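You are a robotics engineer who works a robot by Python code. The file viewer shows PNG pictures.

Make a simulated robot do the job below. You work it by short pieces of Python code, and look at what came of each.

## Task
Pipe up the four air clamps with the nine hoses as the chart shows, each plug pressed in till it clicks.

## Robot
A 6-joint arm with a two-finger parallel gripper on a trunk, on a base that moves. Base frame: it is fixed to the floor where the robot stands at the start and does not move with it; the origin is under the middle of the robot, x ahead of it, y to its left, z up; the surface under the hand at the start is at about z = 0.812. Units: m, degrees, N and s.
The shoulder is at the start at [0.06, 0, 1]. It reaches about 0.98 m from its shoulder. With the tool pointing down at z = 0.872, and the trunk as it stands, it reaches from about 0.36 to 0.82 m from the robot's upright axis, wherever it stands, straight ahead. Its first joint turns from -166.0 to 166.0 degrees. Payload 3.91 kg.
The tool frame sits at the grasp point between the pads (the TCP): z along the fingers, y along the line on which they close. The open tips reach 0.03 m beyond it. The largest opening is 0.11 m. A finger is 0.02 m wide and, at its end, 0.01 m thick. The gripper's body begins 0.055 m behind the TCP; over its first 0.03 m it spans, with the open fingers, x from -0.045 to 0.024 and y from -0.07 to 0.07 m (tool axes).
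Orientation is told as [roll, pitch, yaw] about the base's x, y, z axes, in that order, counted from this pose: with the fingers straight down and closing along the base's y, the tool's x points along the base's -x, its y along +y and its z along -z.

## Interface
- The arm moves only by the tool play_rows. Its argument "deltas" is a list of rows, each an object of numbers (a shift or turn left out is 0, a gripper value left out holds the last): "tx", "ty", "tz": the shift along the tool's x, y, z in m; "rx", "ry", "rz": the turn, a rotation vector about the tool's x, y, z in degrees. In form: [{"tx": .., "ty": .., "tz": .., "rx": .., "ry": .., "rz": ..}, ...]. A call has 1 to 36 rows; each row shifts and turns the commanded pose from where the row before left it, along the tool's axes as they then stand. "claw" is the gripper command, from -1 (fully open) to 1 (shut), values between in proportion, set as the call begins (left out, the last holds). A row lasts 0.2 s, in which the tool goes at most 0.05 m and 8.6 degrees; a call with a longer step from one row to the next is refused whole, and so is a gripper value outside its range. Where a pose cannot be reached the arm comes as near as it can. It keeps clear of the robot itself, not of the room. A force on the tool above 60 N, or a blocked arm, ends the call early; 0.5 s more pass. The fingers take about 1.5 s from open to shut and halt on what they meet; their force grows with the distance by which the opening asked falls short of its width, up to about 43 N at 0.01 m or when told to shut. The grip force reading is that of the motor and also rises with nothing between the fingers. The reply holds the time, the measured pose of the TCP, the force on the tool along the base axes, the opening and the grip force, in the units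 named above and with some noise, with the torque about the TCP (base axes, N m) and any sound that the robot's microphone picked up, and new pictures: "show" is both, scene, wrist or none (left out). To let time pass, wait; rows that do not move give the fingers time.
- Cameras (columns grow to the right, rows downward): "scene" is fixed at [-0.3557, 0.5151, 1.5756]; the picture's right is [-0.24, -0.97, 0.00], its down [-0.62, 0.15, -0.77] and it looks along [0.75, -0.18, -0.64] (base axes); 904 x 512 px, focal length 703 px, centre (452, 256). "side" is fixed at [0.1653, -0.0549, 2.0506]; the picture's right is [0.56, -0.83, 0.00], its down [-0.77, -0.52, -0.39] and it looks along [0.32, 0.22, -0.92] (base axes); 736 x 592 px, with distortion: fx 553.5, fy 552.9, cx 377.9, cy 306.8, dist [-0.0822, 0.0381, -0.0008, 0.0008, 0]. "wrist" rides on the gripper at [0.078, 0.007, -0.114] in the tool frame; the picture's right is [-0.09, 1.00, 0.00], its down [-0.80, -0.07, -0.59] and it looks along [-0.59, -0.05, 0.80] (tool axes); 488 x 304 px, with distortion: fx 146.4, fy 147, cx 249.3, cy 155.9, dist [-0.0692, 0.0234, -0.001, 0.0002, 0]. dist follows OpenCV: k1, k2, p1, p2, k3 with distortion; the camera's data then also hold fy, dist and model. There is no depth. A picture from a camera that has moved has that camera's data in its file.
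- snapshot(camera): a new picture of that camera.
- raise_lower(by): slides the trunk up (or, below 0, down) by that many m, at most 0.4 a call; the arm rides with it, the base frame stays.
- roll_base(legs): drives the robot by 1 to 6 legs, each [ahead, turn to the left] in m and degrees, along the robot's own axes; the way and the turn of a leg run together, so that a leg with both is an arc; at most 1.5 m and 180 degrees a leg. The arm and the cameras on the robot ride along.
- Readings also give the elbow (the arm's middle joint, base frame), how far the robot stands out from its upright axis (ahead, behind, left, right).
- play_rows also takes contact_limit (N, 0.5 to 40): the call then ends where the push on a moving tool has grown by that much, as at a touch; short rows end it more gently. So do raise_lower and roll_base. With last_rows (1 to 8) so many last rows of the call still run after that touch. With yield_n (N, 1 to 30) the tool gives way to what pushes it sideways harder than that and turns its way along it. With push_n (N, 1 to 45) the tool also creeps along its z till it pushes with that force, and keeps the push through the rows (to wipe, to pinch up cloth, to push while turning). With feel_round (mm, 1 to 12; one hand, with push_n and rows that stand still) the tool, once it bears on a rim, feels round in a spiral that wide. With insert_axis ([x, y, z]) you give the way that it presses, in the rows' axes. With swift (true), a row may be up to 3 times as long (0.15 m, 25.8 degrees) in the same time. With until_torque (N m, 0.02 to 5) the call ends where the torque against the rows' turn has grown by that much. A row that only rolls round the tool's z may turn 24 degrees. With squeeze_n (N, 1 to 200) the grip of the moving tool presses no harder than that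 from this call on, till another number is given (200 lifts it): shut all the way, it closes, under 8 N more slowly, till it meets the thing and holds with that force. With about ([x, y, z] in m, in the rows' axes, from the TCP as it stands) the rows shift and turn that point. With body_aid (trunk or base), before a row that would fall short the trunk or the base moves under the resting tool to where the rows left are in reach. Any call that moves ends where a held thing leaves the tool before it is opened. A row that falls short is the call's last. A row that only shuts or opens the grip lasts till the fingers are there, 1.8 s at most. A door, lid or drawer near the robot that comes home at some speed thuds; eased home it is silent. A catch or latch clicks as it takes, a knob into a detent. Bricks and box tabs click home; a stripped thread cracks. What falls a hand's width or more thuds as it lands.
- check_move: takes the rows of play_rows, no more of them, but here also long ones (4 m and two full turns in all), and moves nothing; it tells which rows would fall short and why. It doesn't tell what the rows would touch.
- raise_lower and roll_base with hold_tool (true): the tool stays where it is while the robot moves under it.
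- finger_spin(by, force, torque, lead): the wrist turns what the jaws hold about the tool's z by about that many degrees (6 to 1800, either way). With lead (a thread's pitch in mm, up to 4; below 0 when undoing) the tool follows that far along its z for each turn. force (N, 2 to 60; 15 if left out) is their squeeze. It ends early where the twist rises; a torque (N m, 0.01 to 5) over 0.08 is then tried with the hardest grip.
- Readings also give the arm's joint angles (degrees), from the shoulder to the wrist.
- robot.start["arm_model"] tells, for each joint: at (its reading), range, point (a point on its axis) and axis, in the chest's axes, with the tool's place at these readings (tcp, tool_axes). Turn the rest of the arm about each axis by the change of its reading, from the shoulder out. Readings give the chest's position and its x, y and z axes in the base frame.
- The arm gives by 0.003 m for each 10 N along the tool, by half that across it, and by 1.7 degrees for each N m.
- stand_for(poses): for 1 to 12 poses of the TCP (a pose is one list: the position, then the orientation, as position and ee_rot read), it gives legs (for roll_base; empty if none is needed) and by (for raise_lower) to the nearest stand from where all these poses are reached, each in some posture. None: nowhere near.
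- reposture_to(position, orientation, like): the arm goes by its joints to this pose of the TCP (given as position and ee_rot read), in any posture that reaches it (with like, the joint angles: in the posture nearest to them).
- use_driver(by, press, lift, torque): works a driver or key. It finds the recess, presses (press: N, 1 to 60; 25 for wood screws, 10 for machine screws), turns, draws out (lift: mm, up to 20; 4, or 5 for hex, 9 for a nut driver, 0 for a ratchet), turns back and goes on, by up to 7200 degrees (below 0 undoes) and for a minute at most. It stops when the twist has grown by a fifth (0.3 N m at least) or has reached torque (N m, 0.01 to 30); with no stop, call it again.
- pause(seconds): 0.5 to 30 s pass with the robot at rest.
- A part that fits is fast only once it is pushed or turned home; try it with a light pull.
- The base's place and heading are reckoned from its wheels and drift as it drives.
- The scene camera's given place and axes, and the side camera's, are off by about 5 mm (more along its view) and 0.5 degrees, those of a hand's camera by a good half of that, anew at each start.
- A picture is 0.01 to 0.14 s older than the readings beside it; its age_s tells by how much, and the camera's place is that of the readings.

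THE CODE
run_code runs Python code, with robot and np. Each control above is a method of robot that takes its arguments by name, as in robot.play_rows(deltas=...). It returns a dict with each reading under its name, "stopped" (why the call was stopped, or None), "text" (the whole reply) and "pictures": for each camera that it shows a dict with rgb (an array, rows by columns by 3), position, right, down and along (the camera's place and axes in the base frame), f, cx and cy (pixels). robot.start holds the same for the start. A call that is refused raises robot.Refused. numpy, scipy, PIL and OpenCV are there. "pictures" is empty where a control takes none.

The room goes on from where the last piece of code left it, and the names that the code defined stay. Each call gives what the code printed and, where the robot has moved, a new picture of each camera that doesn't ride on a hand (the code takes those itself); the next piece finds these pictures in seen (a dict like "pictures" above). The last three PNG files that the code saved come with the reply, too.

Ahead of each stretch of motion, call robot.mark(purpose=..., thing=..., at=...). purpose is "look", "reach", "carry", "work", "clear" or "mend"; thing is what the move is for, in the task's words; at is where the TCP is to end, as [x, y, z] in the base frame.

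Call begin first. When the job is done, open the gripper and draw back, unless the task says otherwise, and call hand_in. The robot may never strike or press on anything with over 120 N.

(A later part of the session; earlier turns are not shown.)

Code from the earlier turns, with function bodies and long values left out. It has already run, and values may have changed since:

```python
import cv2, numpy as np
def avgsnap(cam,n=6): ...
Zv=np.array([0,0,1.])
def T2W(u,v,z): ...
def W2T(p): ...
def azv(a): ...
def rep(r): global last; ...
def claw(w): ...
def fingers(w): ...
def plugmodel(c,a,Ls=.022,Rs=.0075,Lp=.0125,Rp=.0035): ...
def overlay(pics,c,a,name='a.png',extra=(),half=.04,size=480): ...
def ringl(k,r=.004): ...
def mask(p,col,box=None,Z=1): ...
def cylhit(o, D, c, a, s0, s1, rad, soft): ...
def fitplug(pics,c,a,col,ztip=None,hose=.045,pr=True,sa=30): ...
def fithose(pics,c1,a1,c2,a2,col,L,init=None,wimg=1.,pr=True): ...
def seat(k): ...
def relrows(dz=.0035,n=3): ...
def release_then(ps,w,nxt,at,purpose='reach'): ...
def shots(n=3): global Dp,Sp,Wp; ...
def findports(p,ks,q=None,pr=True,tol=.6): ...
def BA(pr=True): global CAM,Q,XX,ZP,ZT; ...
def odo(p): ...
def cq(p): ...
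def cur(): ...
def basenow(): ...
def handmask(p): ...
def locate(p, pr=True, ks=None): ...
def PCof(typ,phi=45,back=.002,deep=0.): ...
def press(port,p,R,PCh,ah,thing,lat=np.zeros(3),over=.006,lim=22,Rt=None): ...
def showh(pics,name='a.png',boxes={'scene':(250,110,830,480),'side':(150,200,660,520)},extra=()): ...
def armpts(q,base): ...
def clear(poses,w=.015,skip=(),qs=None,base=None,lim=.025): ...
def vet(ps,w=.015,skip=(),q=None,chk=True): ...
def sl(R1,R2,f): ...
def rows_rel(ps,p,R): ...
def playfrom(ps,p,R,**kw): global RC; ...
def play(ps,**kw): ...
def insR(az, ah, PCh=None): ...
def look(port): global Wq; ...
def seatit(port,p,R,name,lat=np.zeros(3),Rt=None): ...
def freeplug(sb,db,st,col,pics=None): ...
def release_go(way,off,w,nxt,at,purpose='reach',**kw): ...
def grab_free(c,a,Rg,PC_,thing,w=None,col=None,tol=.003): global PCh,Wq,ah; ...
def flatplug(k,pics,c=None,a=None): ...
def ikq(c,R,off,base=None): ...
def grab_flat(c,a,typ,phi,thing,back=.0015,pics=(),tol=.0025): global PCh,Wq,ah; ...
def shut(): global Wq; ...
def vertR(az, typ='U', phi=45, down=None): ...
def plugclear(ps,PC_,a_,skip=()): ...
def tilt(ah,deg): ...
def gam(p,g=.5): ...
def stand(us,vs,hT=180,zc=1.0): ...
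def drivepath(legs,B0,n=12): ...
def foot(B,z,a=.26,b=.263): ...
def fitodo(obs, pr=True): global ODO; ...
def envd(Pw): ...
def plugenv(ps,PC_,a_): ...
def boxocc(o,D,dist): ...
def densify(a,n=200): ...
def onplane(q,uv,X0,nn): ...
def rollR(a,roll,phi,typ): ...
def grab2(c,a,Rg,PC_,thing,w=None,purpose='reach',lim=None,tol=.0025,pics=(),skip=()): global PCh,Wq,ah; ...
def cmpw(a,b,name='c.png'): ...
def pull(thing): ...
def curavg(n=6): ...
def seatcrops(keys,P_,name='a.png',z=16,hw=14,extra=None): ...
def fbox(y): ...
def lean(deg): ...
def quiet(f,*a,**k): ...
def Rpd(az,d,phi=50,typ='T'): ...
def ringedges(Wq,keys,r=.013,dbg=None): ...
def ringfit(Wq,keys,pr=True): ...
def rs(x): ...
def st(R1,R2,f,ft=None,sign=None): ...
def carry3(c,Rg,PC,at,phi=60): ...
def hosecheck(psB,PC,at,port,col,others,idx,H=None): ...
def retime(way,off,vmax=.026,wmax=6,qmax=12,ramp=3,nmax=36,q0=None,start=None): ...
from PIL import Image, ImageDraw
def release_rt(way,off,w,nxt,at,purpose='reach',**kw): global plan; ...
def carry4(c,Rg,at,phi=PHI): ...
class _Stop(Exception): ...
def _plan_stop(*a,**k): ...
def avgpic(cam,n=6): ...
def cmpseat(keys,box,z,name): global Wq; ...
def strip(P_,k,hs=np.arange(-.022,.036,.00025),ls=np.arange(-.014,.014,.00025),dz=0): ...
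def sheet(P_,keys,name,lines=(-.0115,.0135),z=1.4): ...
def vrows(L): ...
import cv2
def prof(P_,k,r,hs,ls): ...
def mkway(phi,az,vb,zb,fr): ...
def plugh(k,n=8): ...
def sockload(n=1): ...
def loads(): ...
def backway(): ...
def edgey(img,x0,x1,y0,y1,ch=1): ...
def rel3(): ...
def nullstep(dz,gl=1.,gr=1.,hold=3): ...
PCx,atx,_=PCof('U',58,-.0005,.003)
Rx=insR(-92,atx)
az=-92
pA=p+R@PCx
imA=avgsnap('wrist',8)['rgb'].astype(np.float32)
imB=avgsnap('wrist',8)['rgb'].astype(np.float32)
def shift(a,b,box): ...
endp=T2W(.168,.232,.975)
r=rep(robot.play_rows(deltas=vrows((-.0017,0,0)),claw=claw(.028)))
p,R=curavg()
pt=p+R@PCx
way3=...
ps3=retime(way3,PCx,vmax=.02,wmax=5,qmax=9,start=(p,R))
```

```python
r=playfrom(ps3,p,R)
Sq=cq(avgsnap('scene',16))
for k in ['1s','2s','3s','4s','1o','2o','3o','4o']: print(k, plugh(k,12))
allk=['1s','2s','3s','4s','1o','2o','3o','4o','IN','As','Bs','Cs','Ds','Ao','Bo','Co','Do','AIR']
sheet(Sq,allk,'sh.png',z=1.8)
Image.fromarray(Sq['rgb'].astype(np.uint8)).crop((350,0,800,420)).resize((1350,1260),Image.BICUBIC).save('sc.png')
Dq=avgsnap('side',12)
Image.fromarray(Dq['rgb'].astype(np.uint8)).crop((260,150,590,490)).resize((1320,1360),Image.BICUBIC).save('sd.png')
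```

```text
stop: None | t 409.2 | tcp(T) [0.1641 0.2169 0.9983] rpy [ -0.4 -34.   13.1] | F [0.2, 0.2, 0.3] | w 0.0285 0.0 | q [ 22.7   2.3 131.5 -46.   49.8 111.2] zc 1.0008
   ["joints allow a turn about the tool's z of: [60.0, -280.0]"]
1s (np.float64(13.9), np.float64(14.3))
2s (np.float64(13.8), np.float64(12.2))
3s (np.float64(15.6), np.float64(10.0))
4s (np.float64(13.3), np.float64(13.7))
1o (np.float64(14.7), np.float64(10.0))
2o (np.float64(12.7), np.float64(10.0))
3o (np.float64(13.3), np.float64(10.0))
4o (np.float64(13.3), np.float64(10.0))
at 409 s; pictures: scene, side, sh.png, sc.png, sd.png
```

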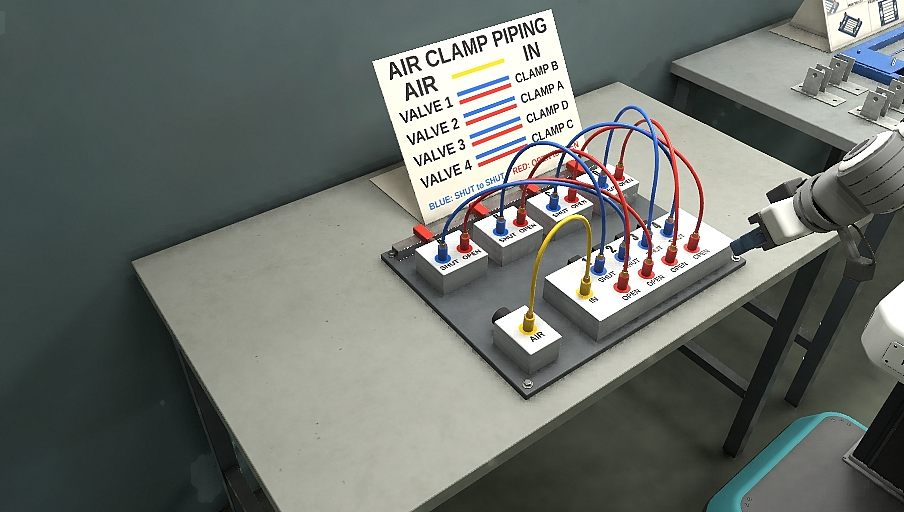

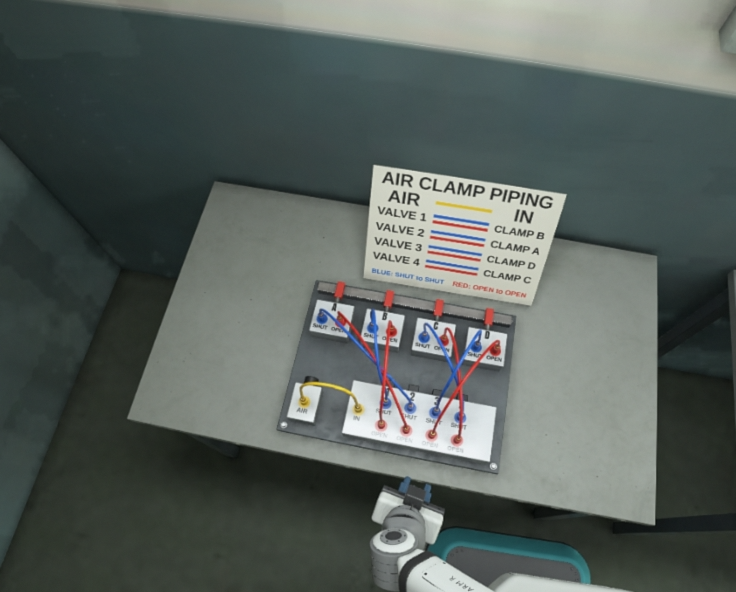

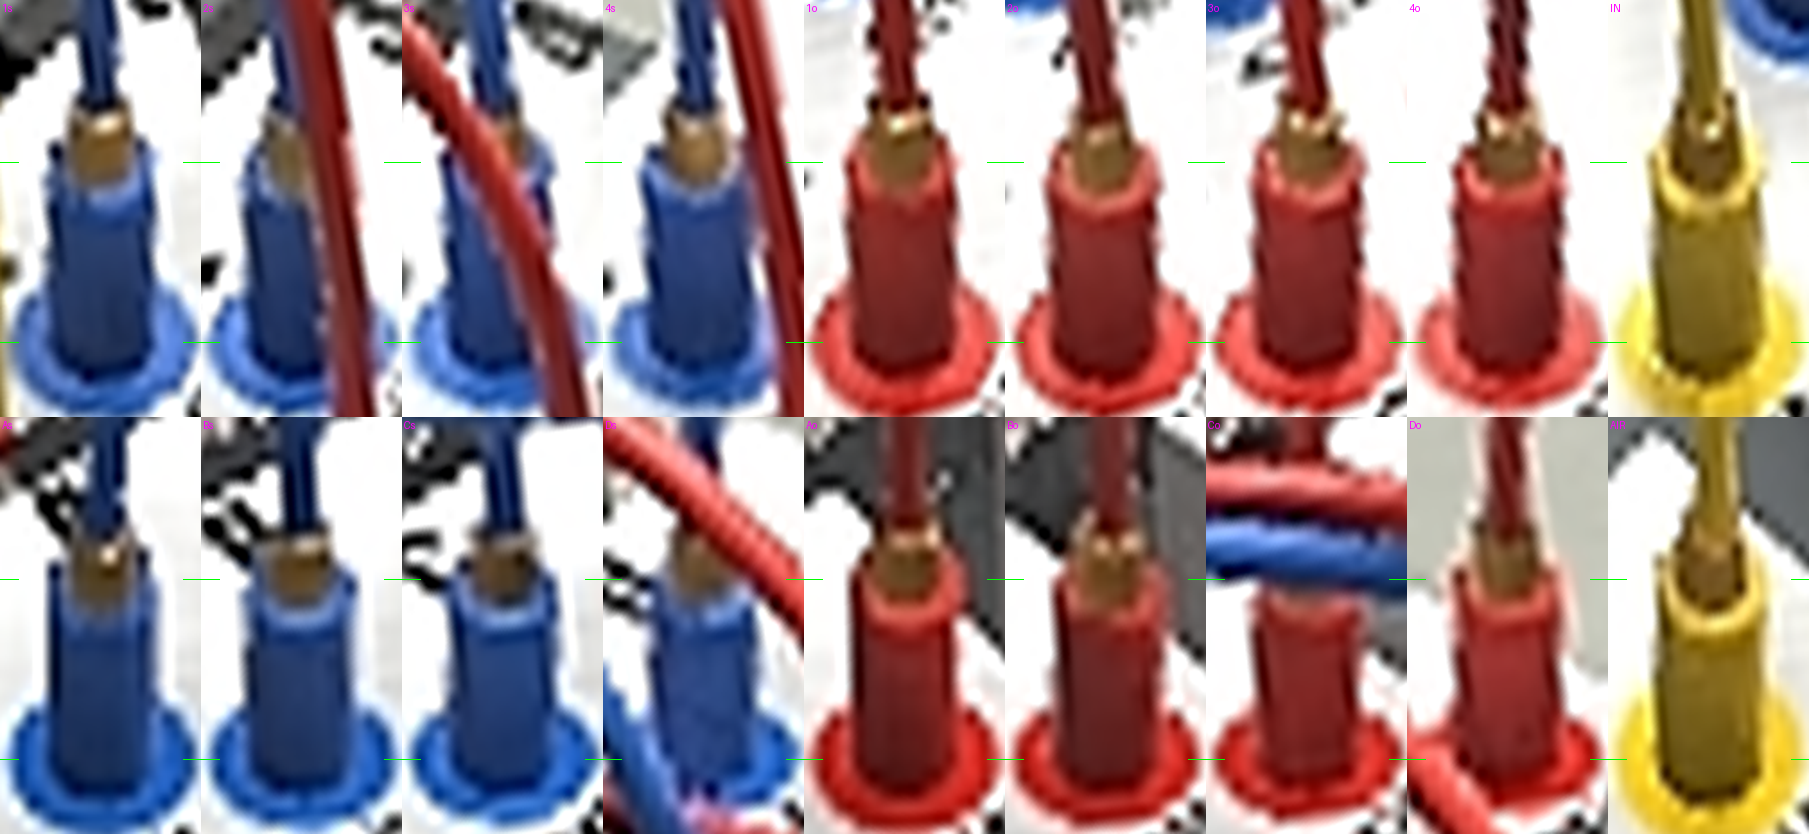

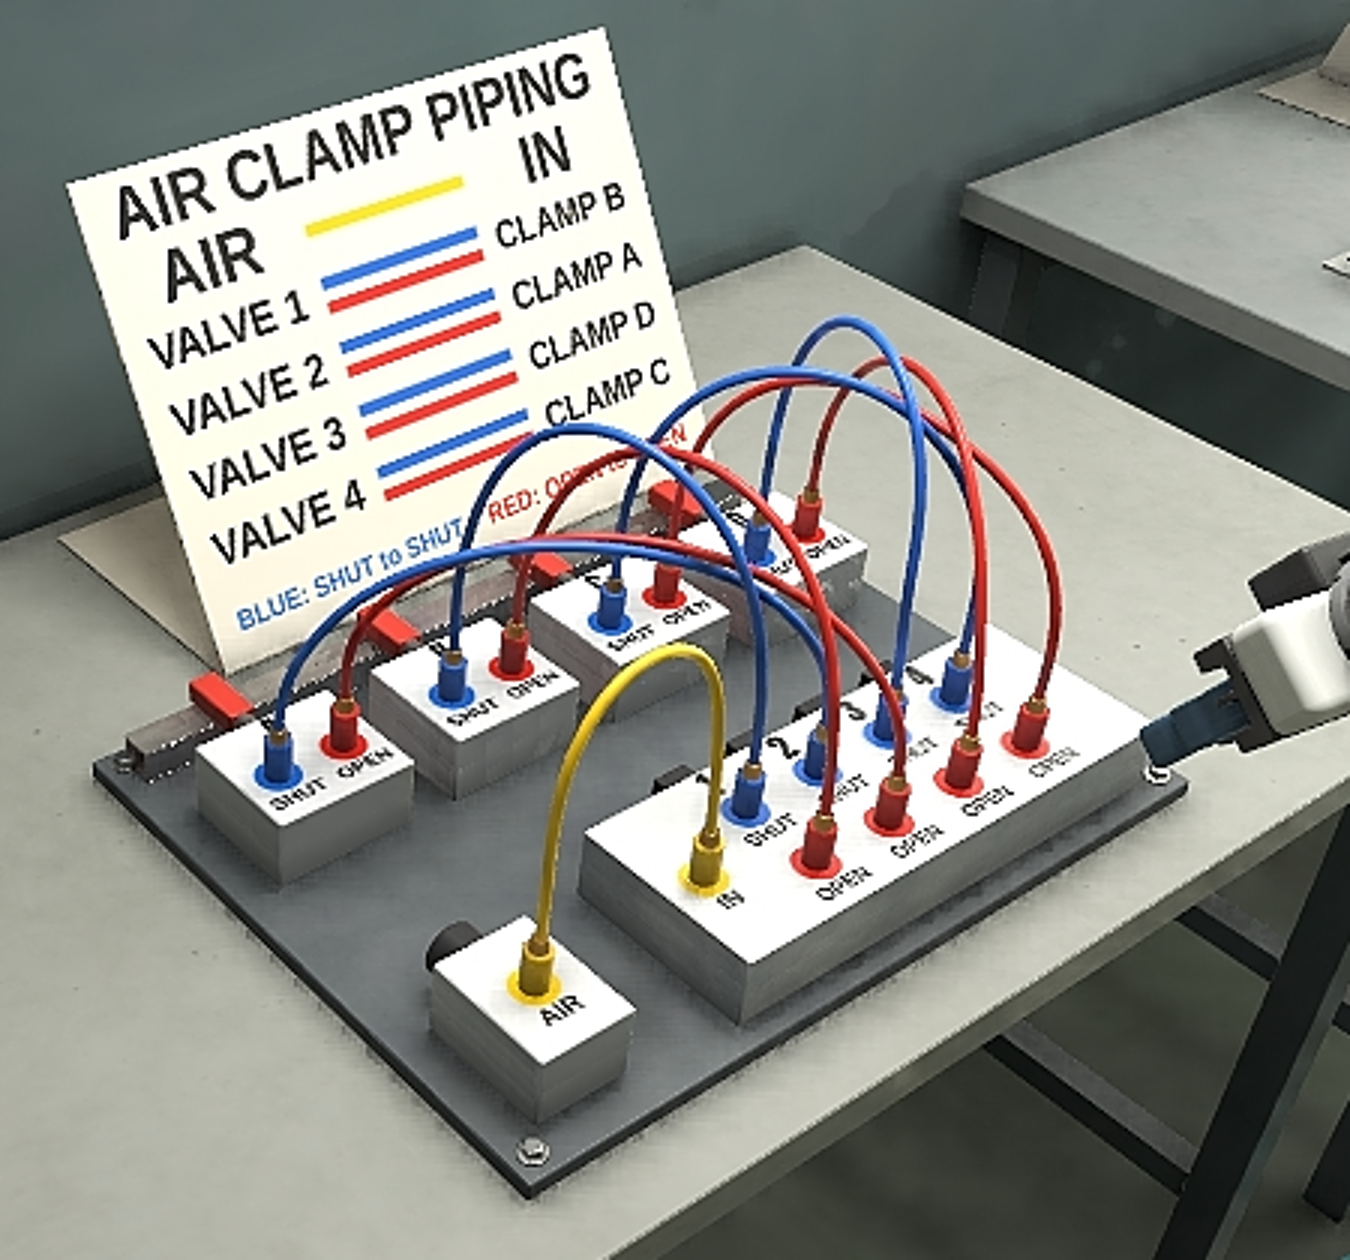

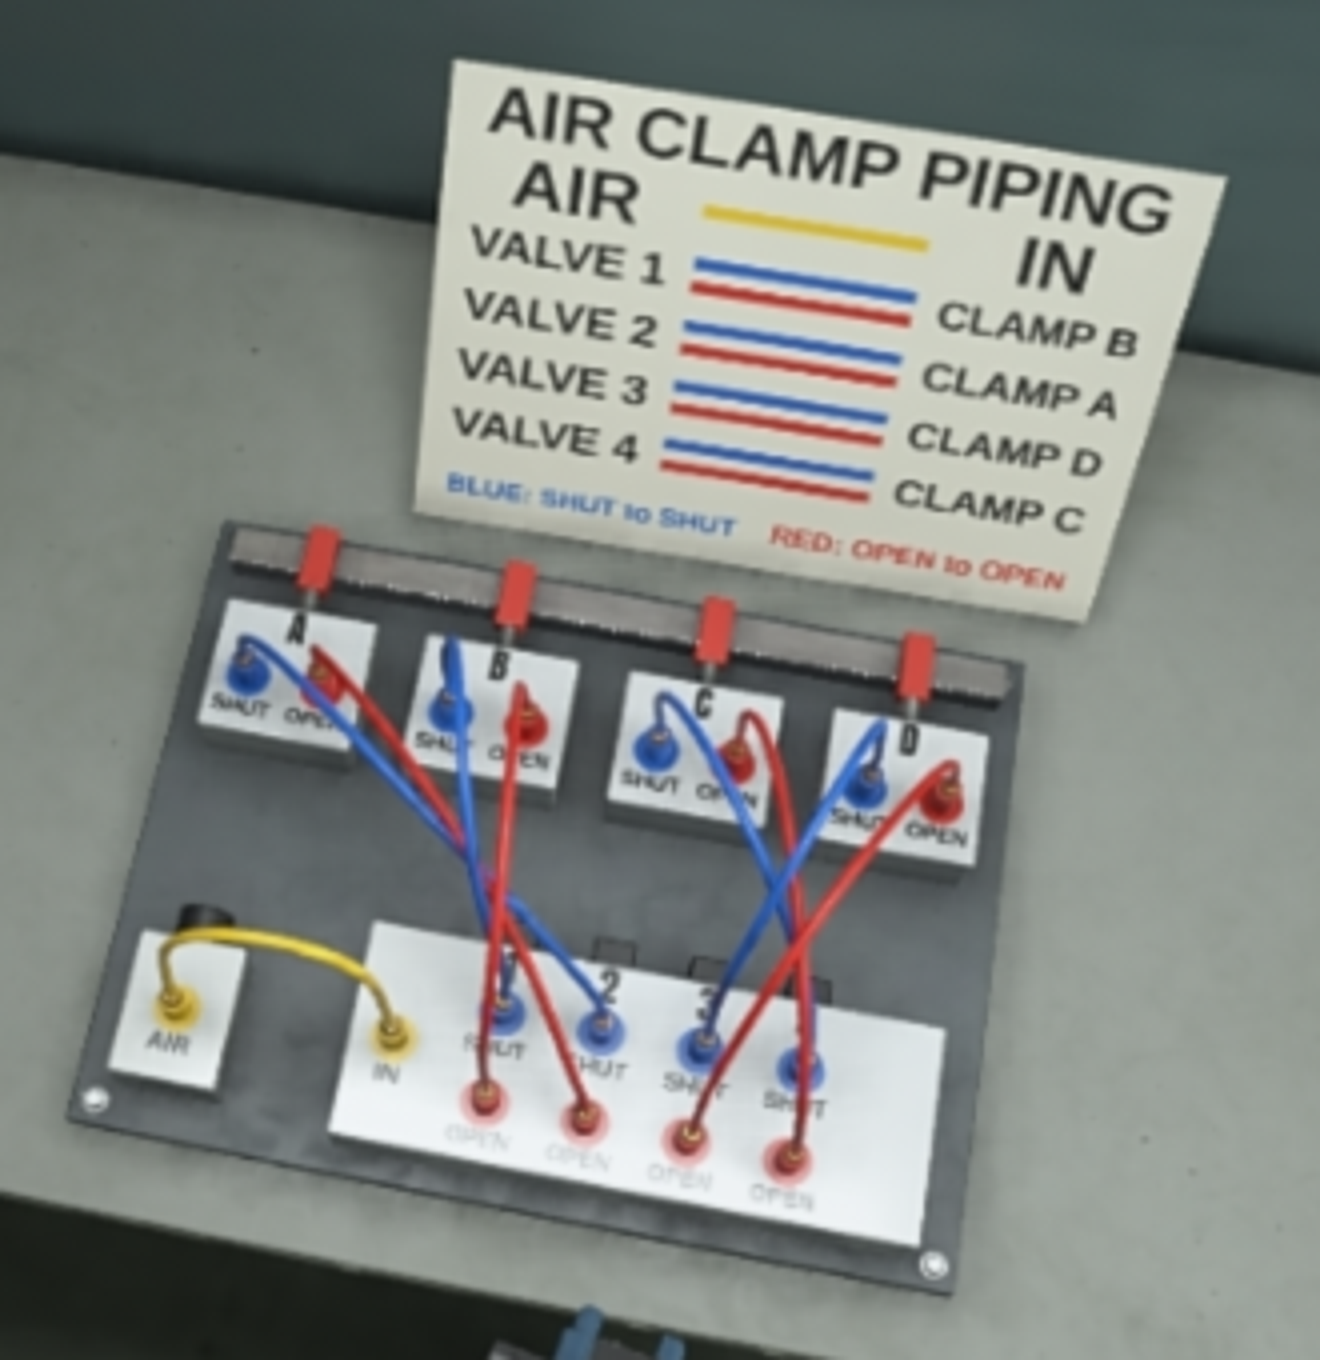

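```python
cmpseat(['1s','2s','3s','4s','1o','2o','3o','4o','IN'],(170,60,370,200),7,'c.png')
```

```text
at 409 s; pictures: c.png
```

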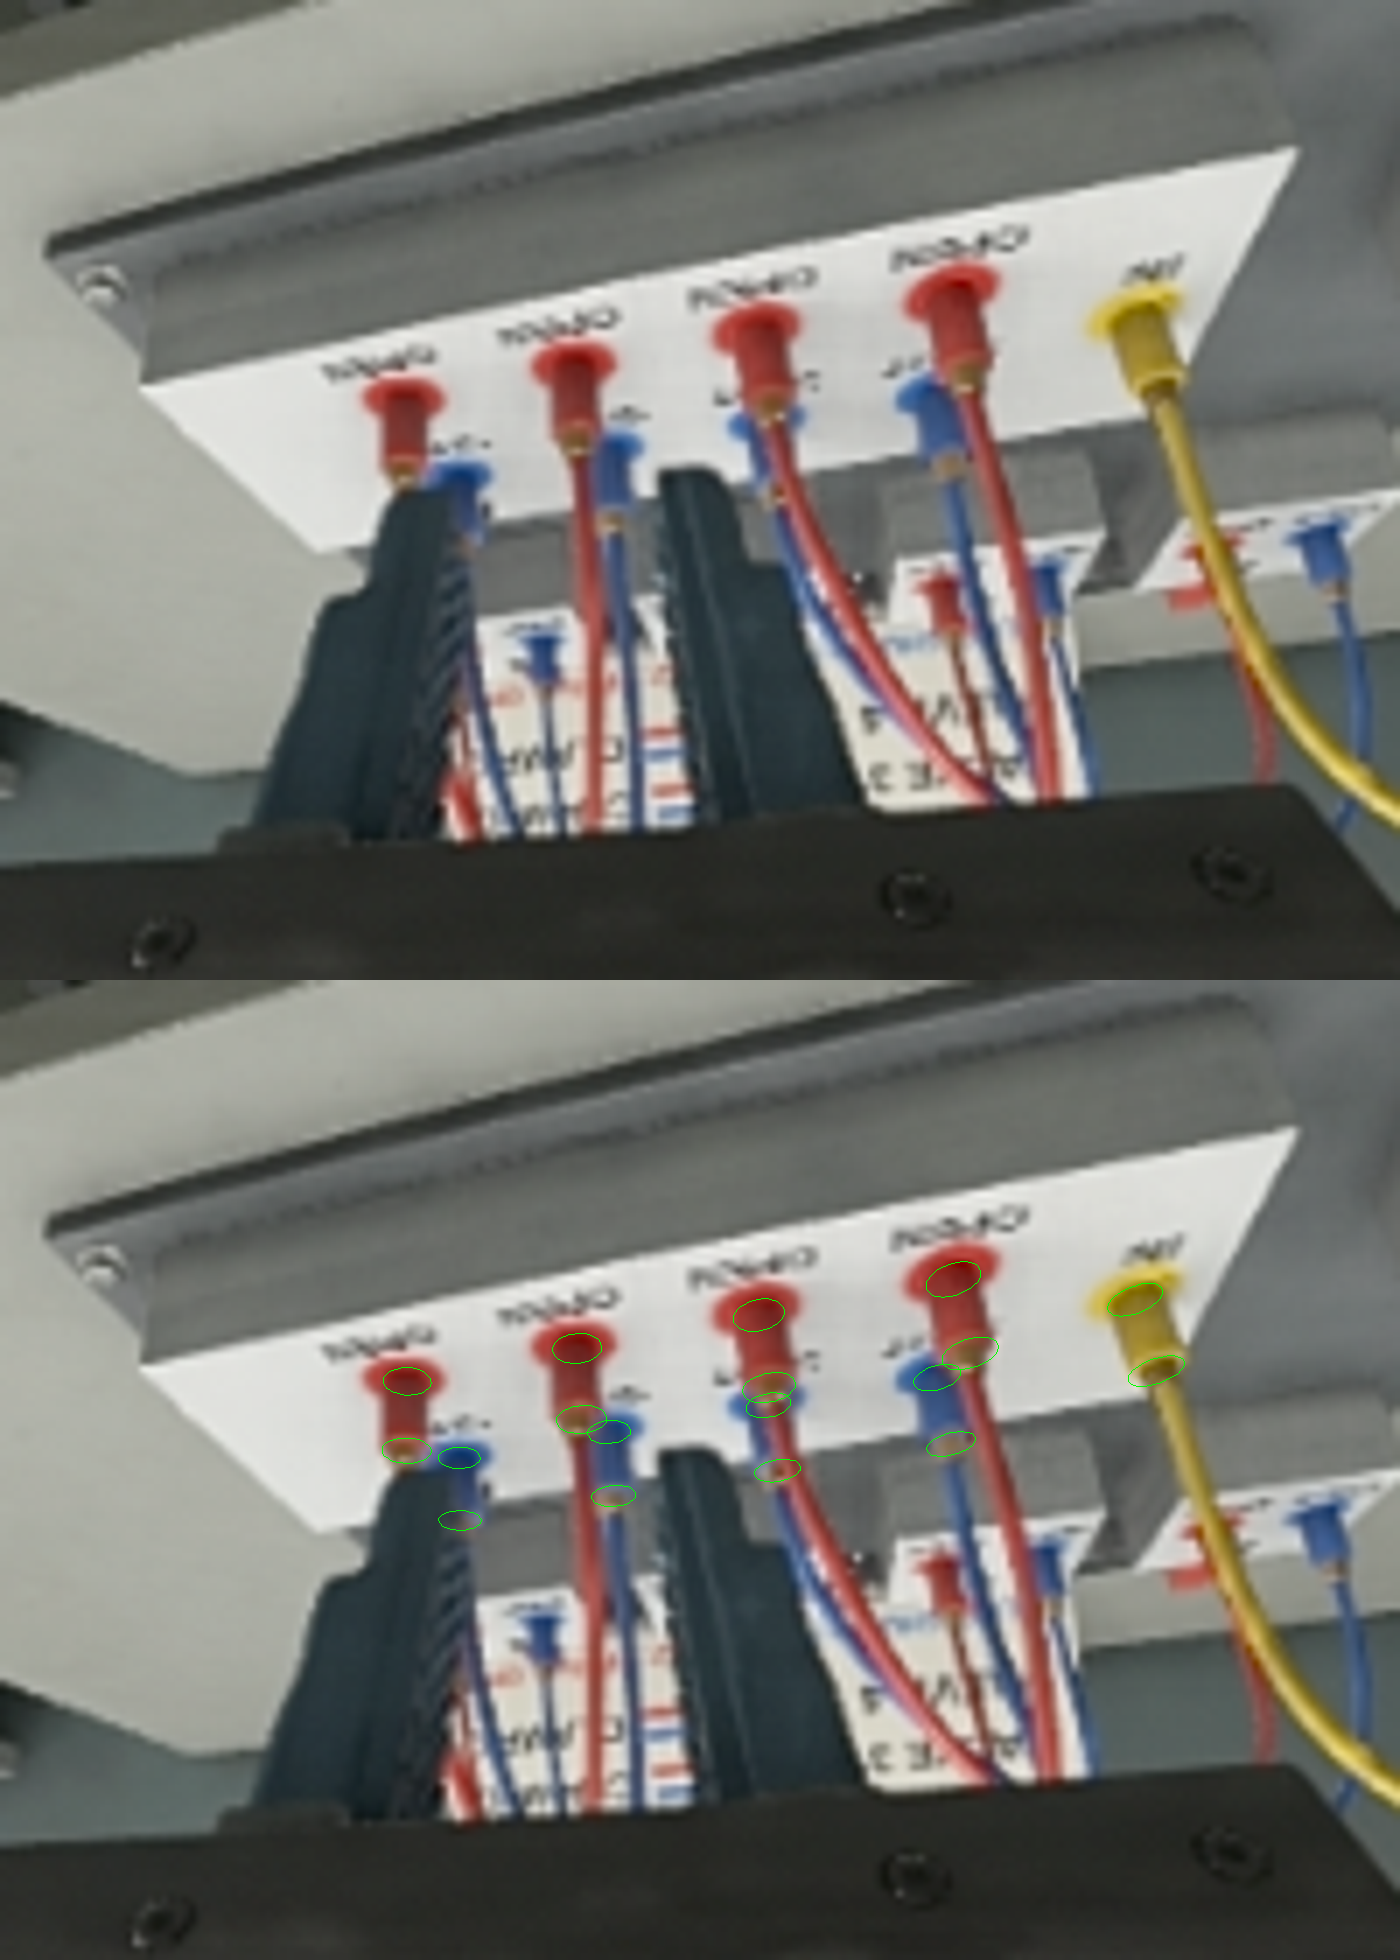

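Request:
hand_in()

```text
Handed in.
```

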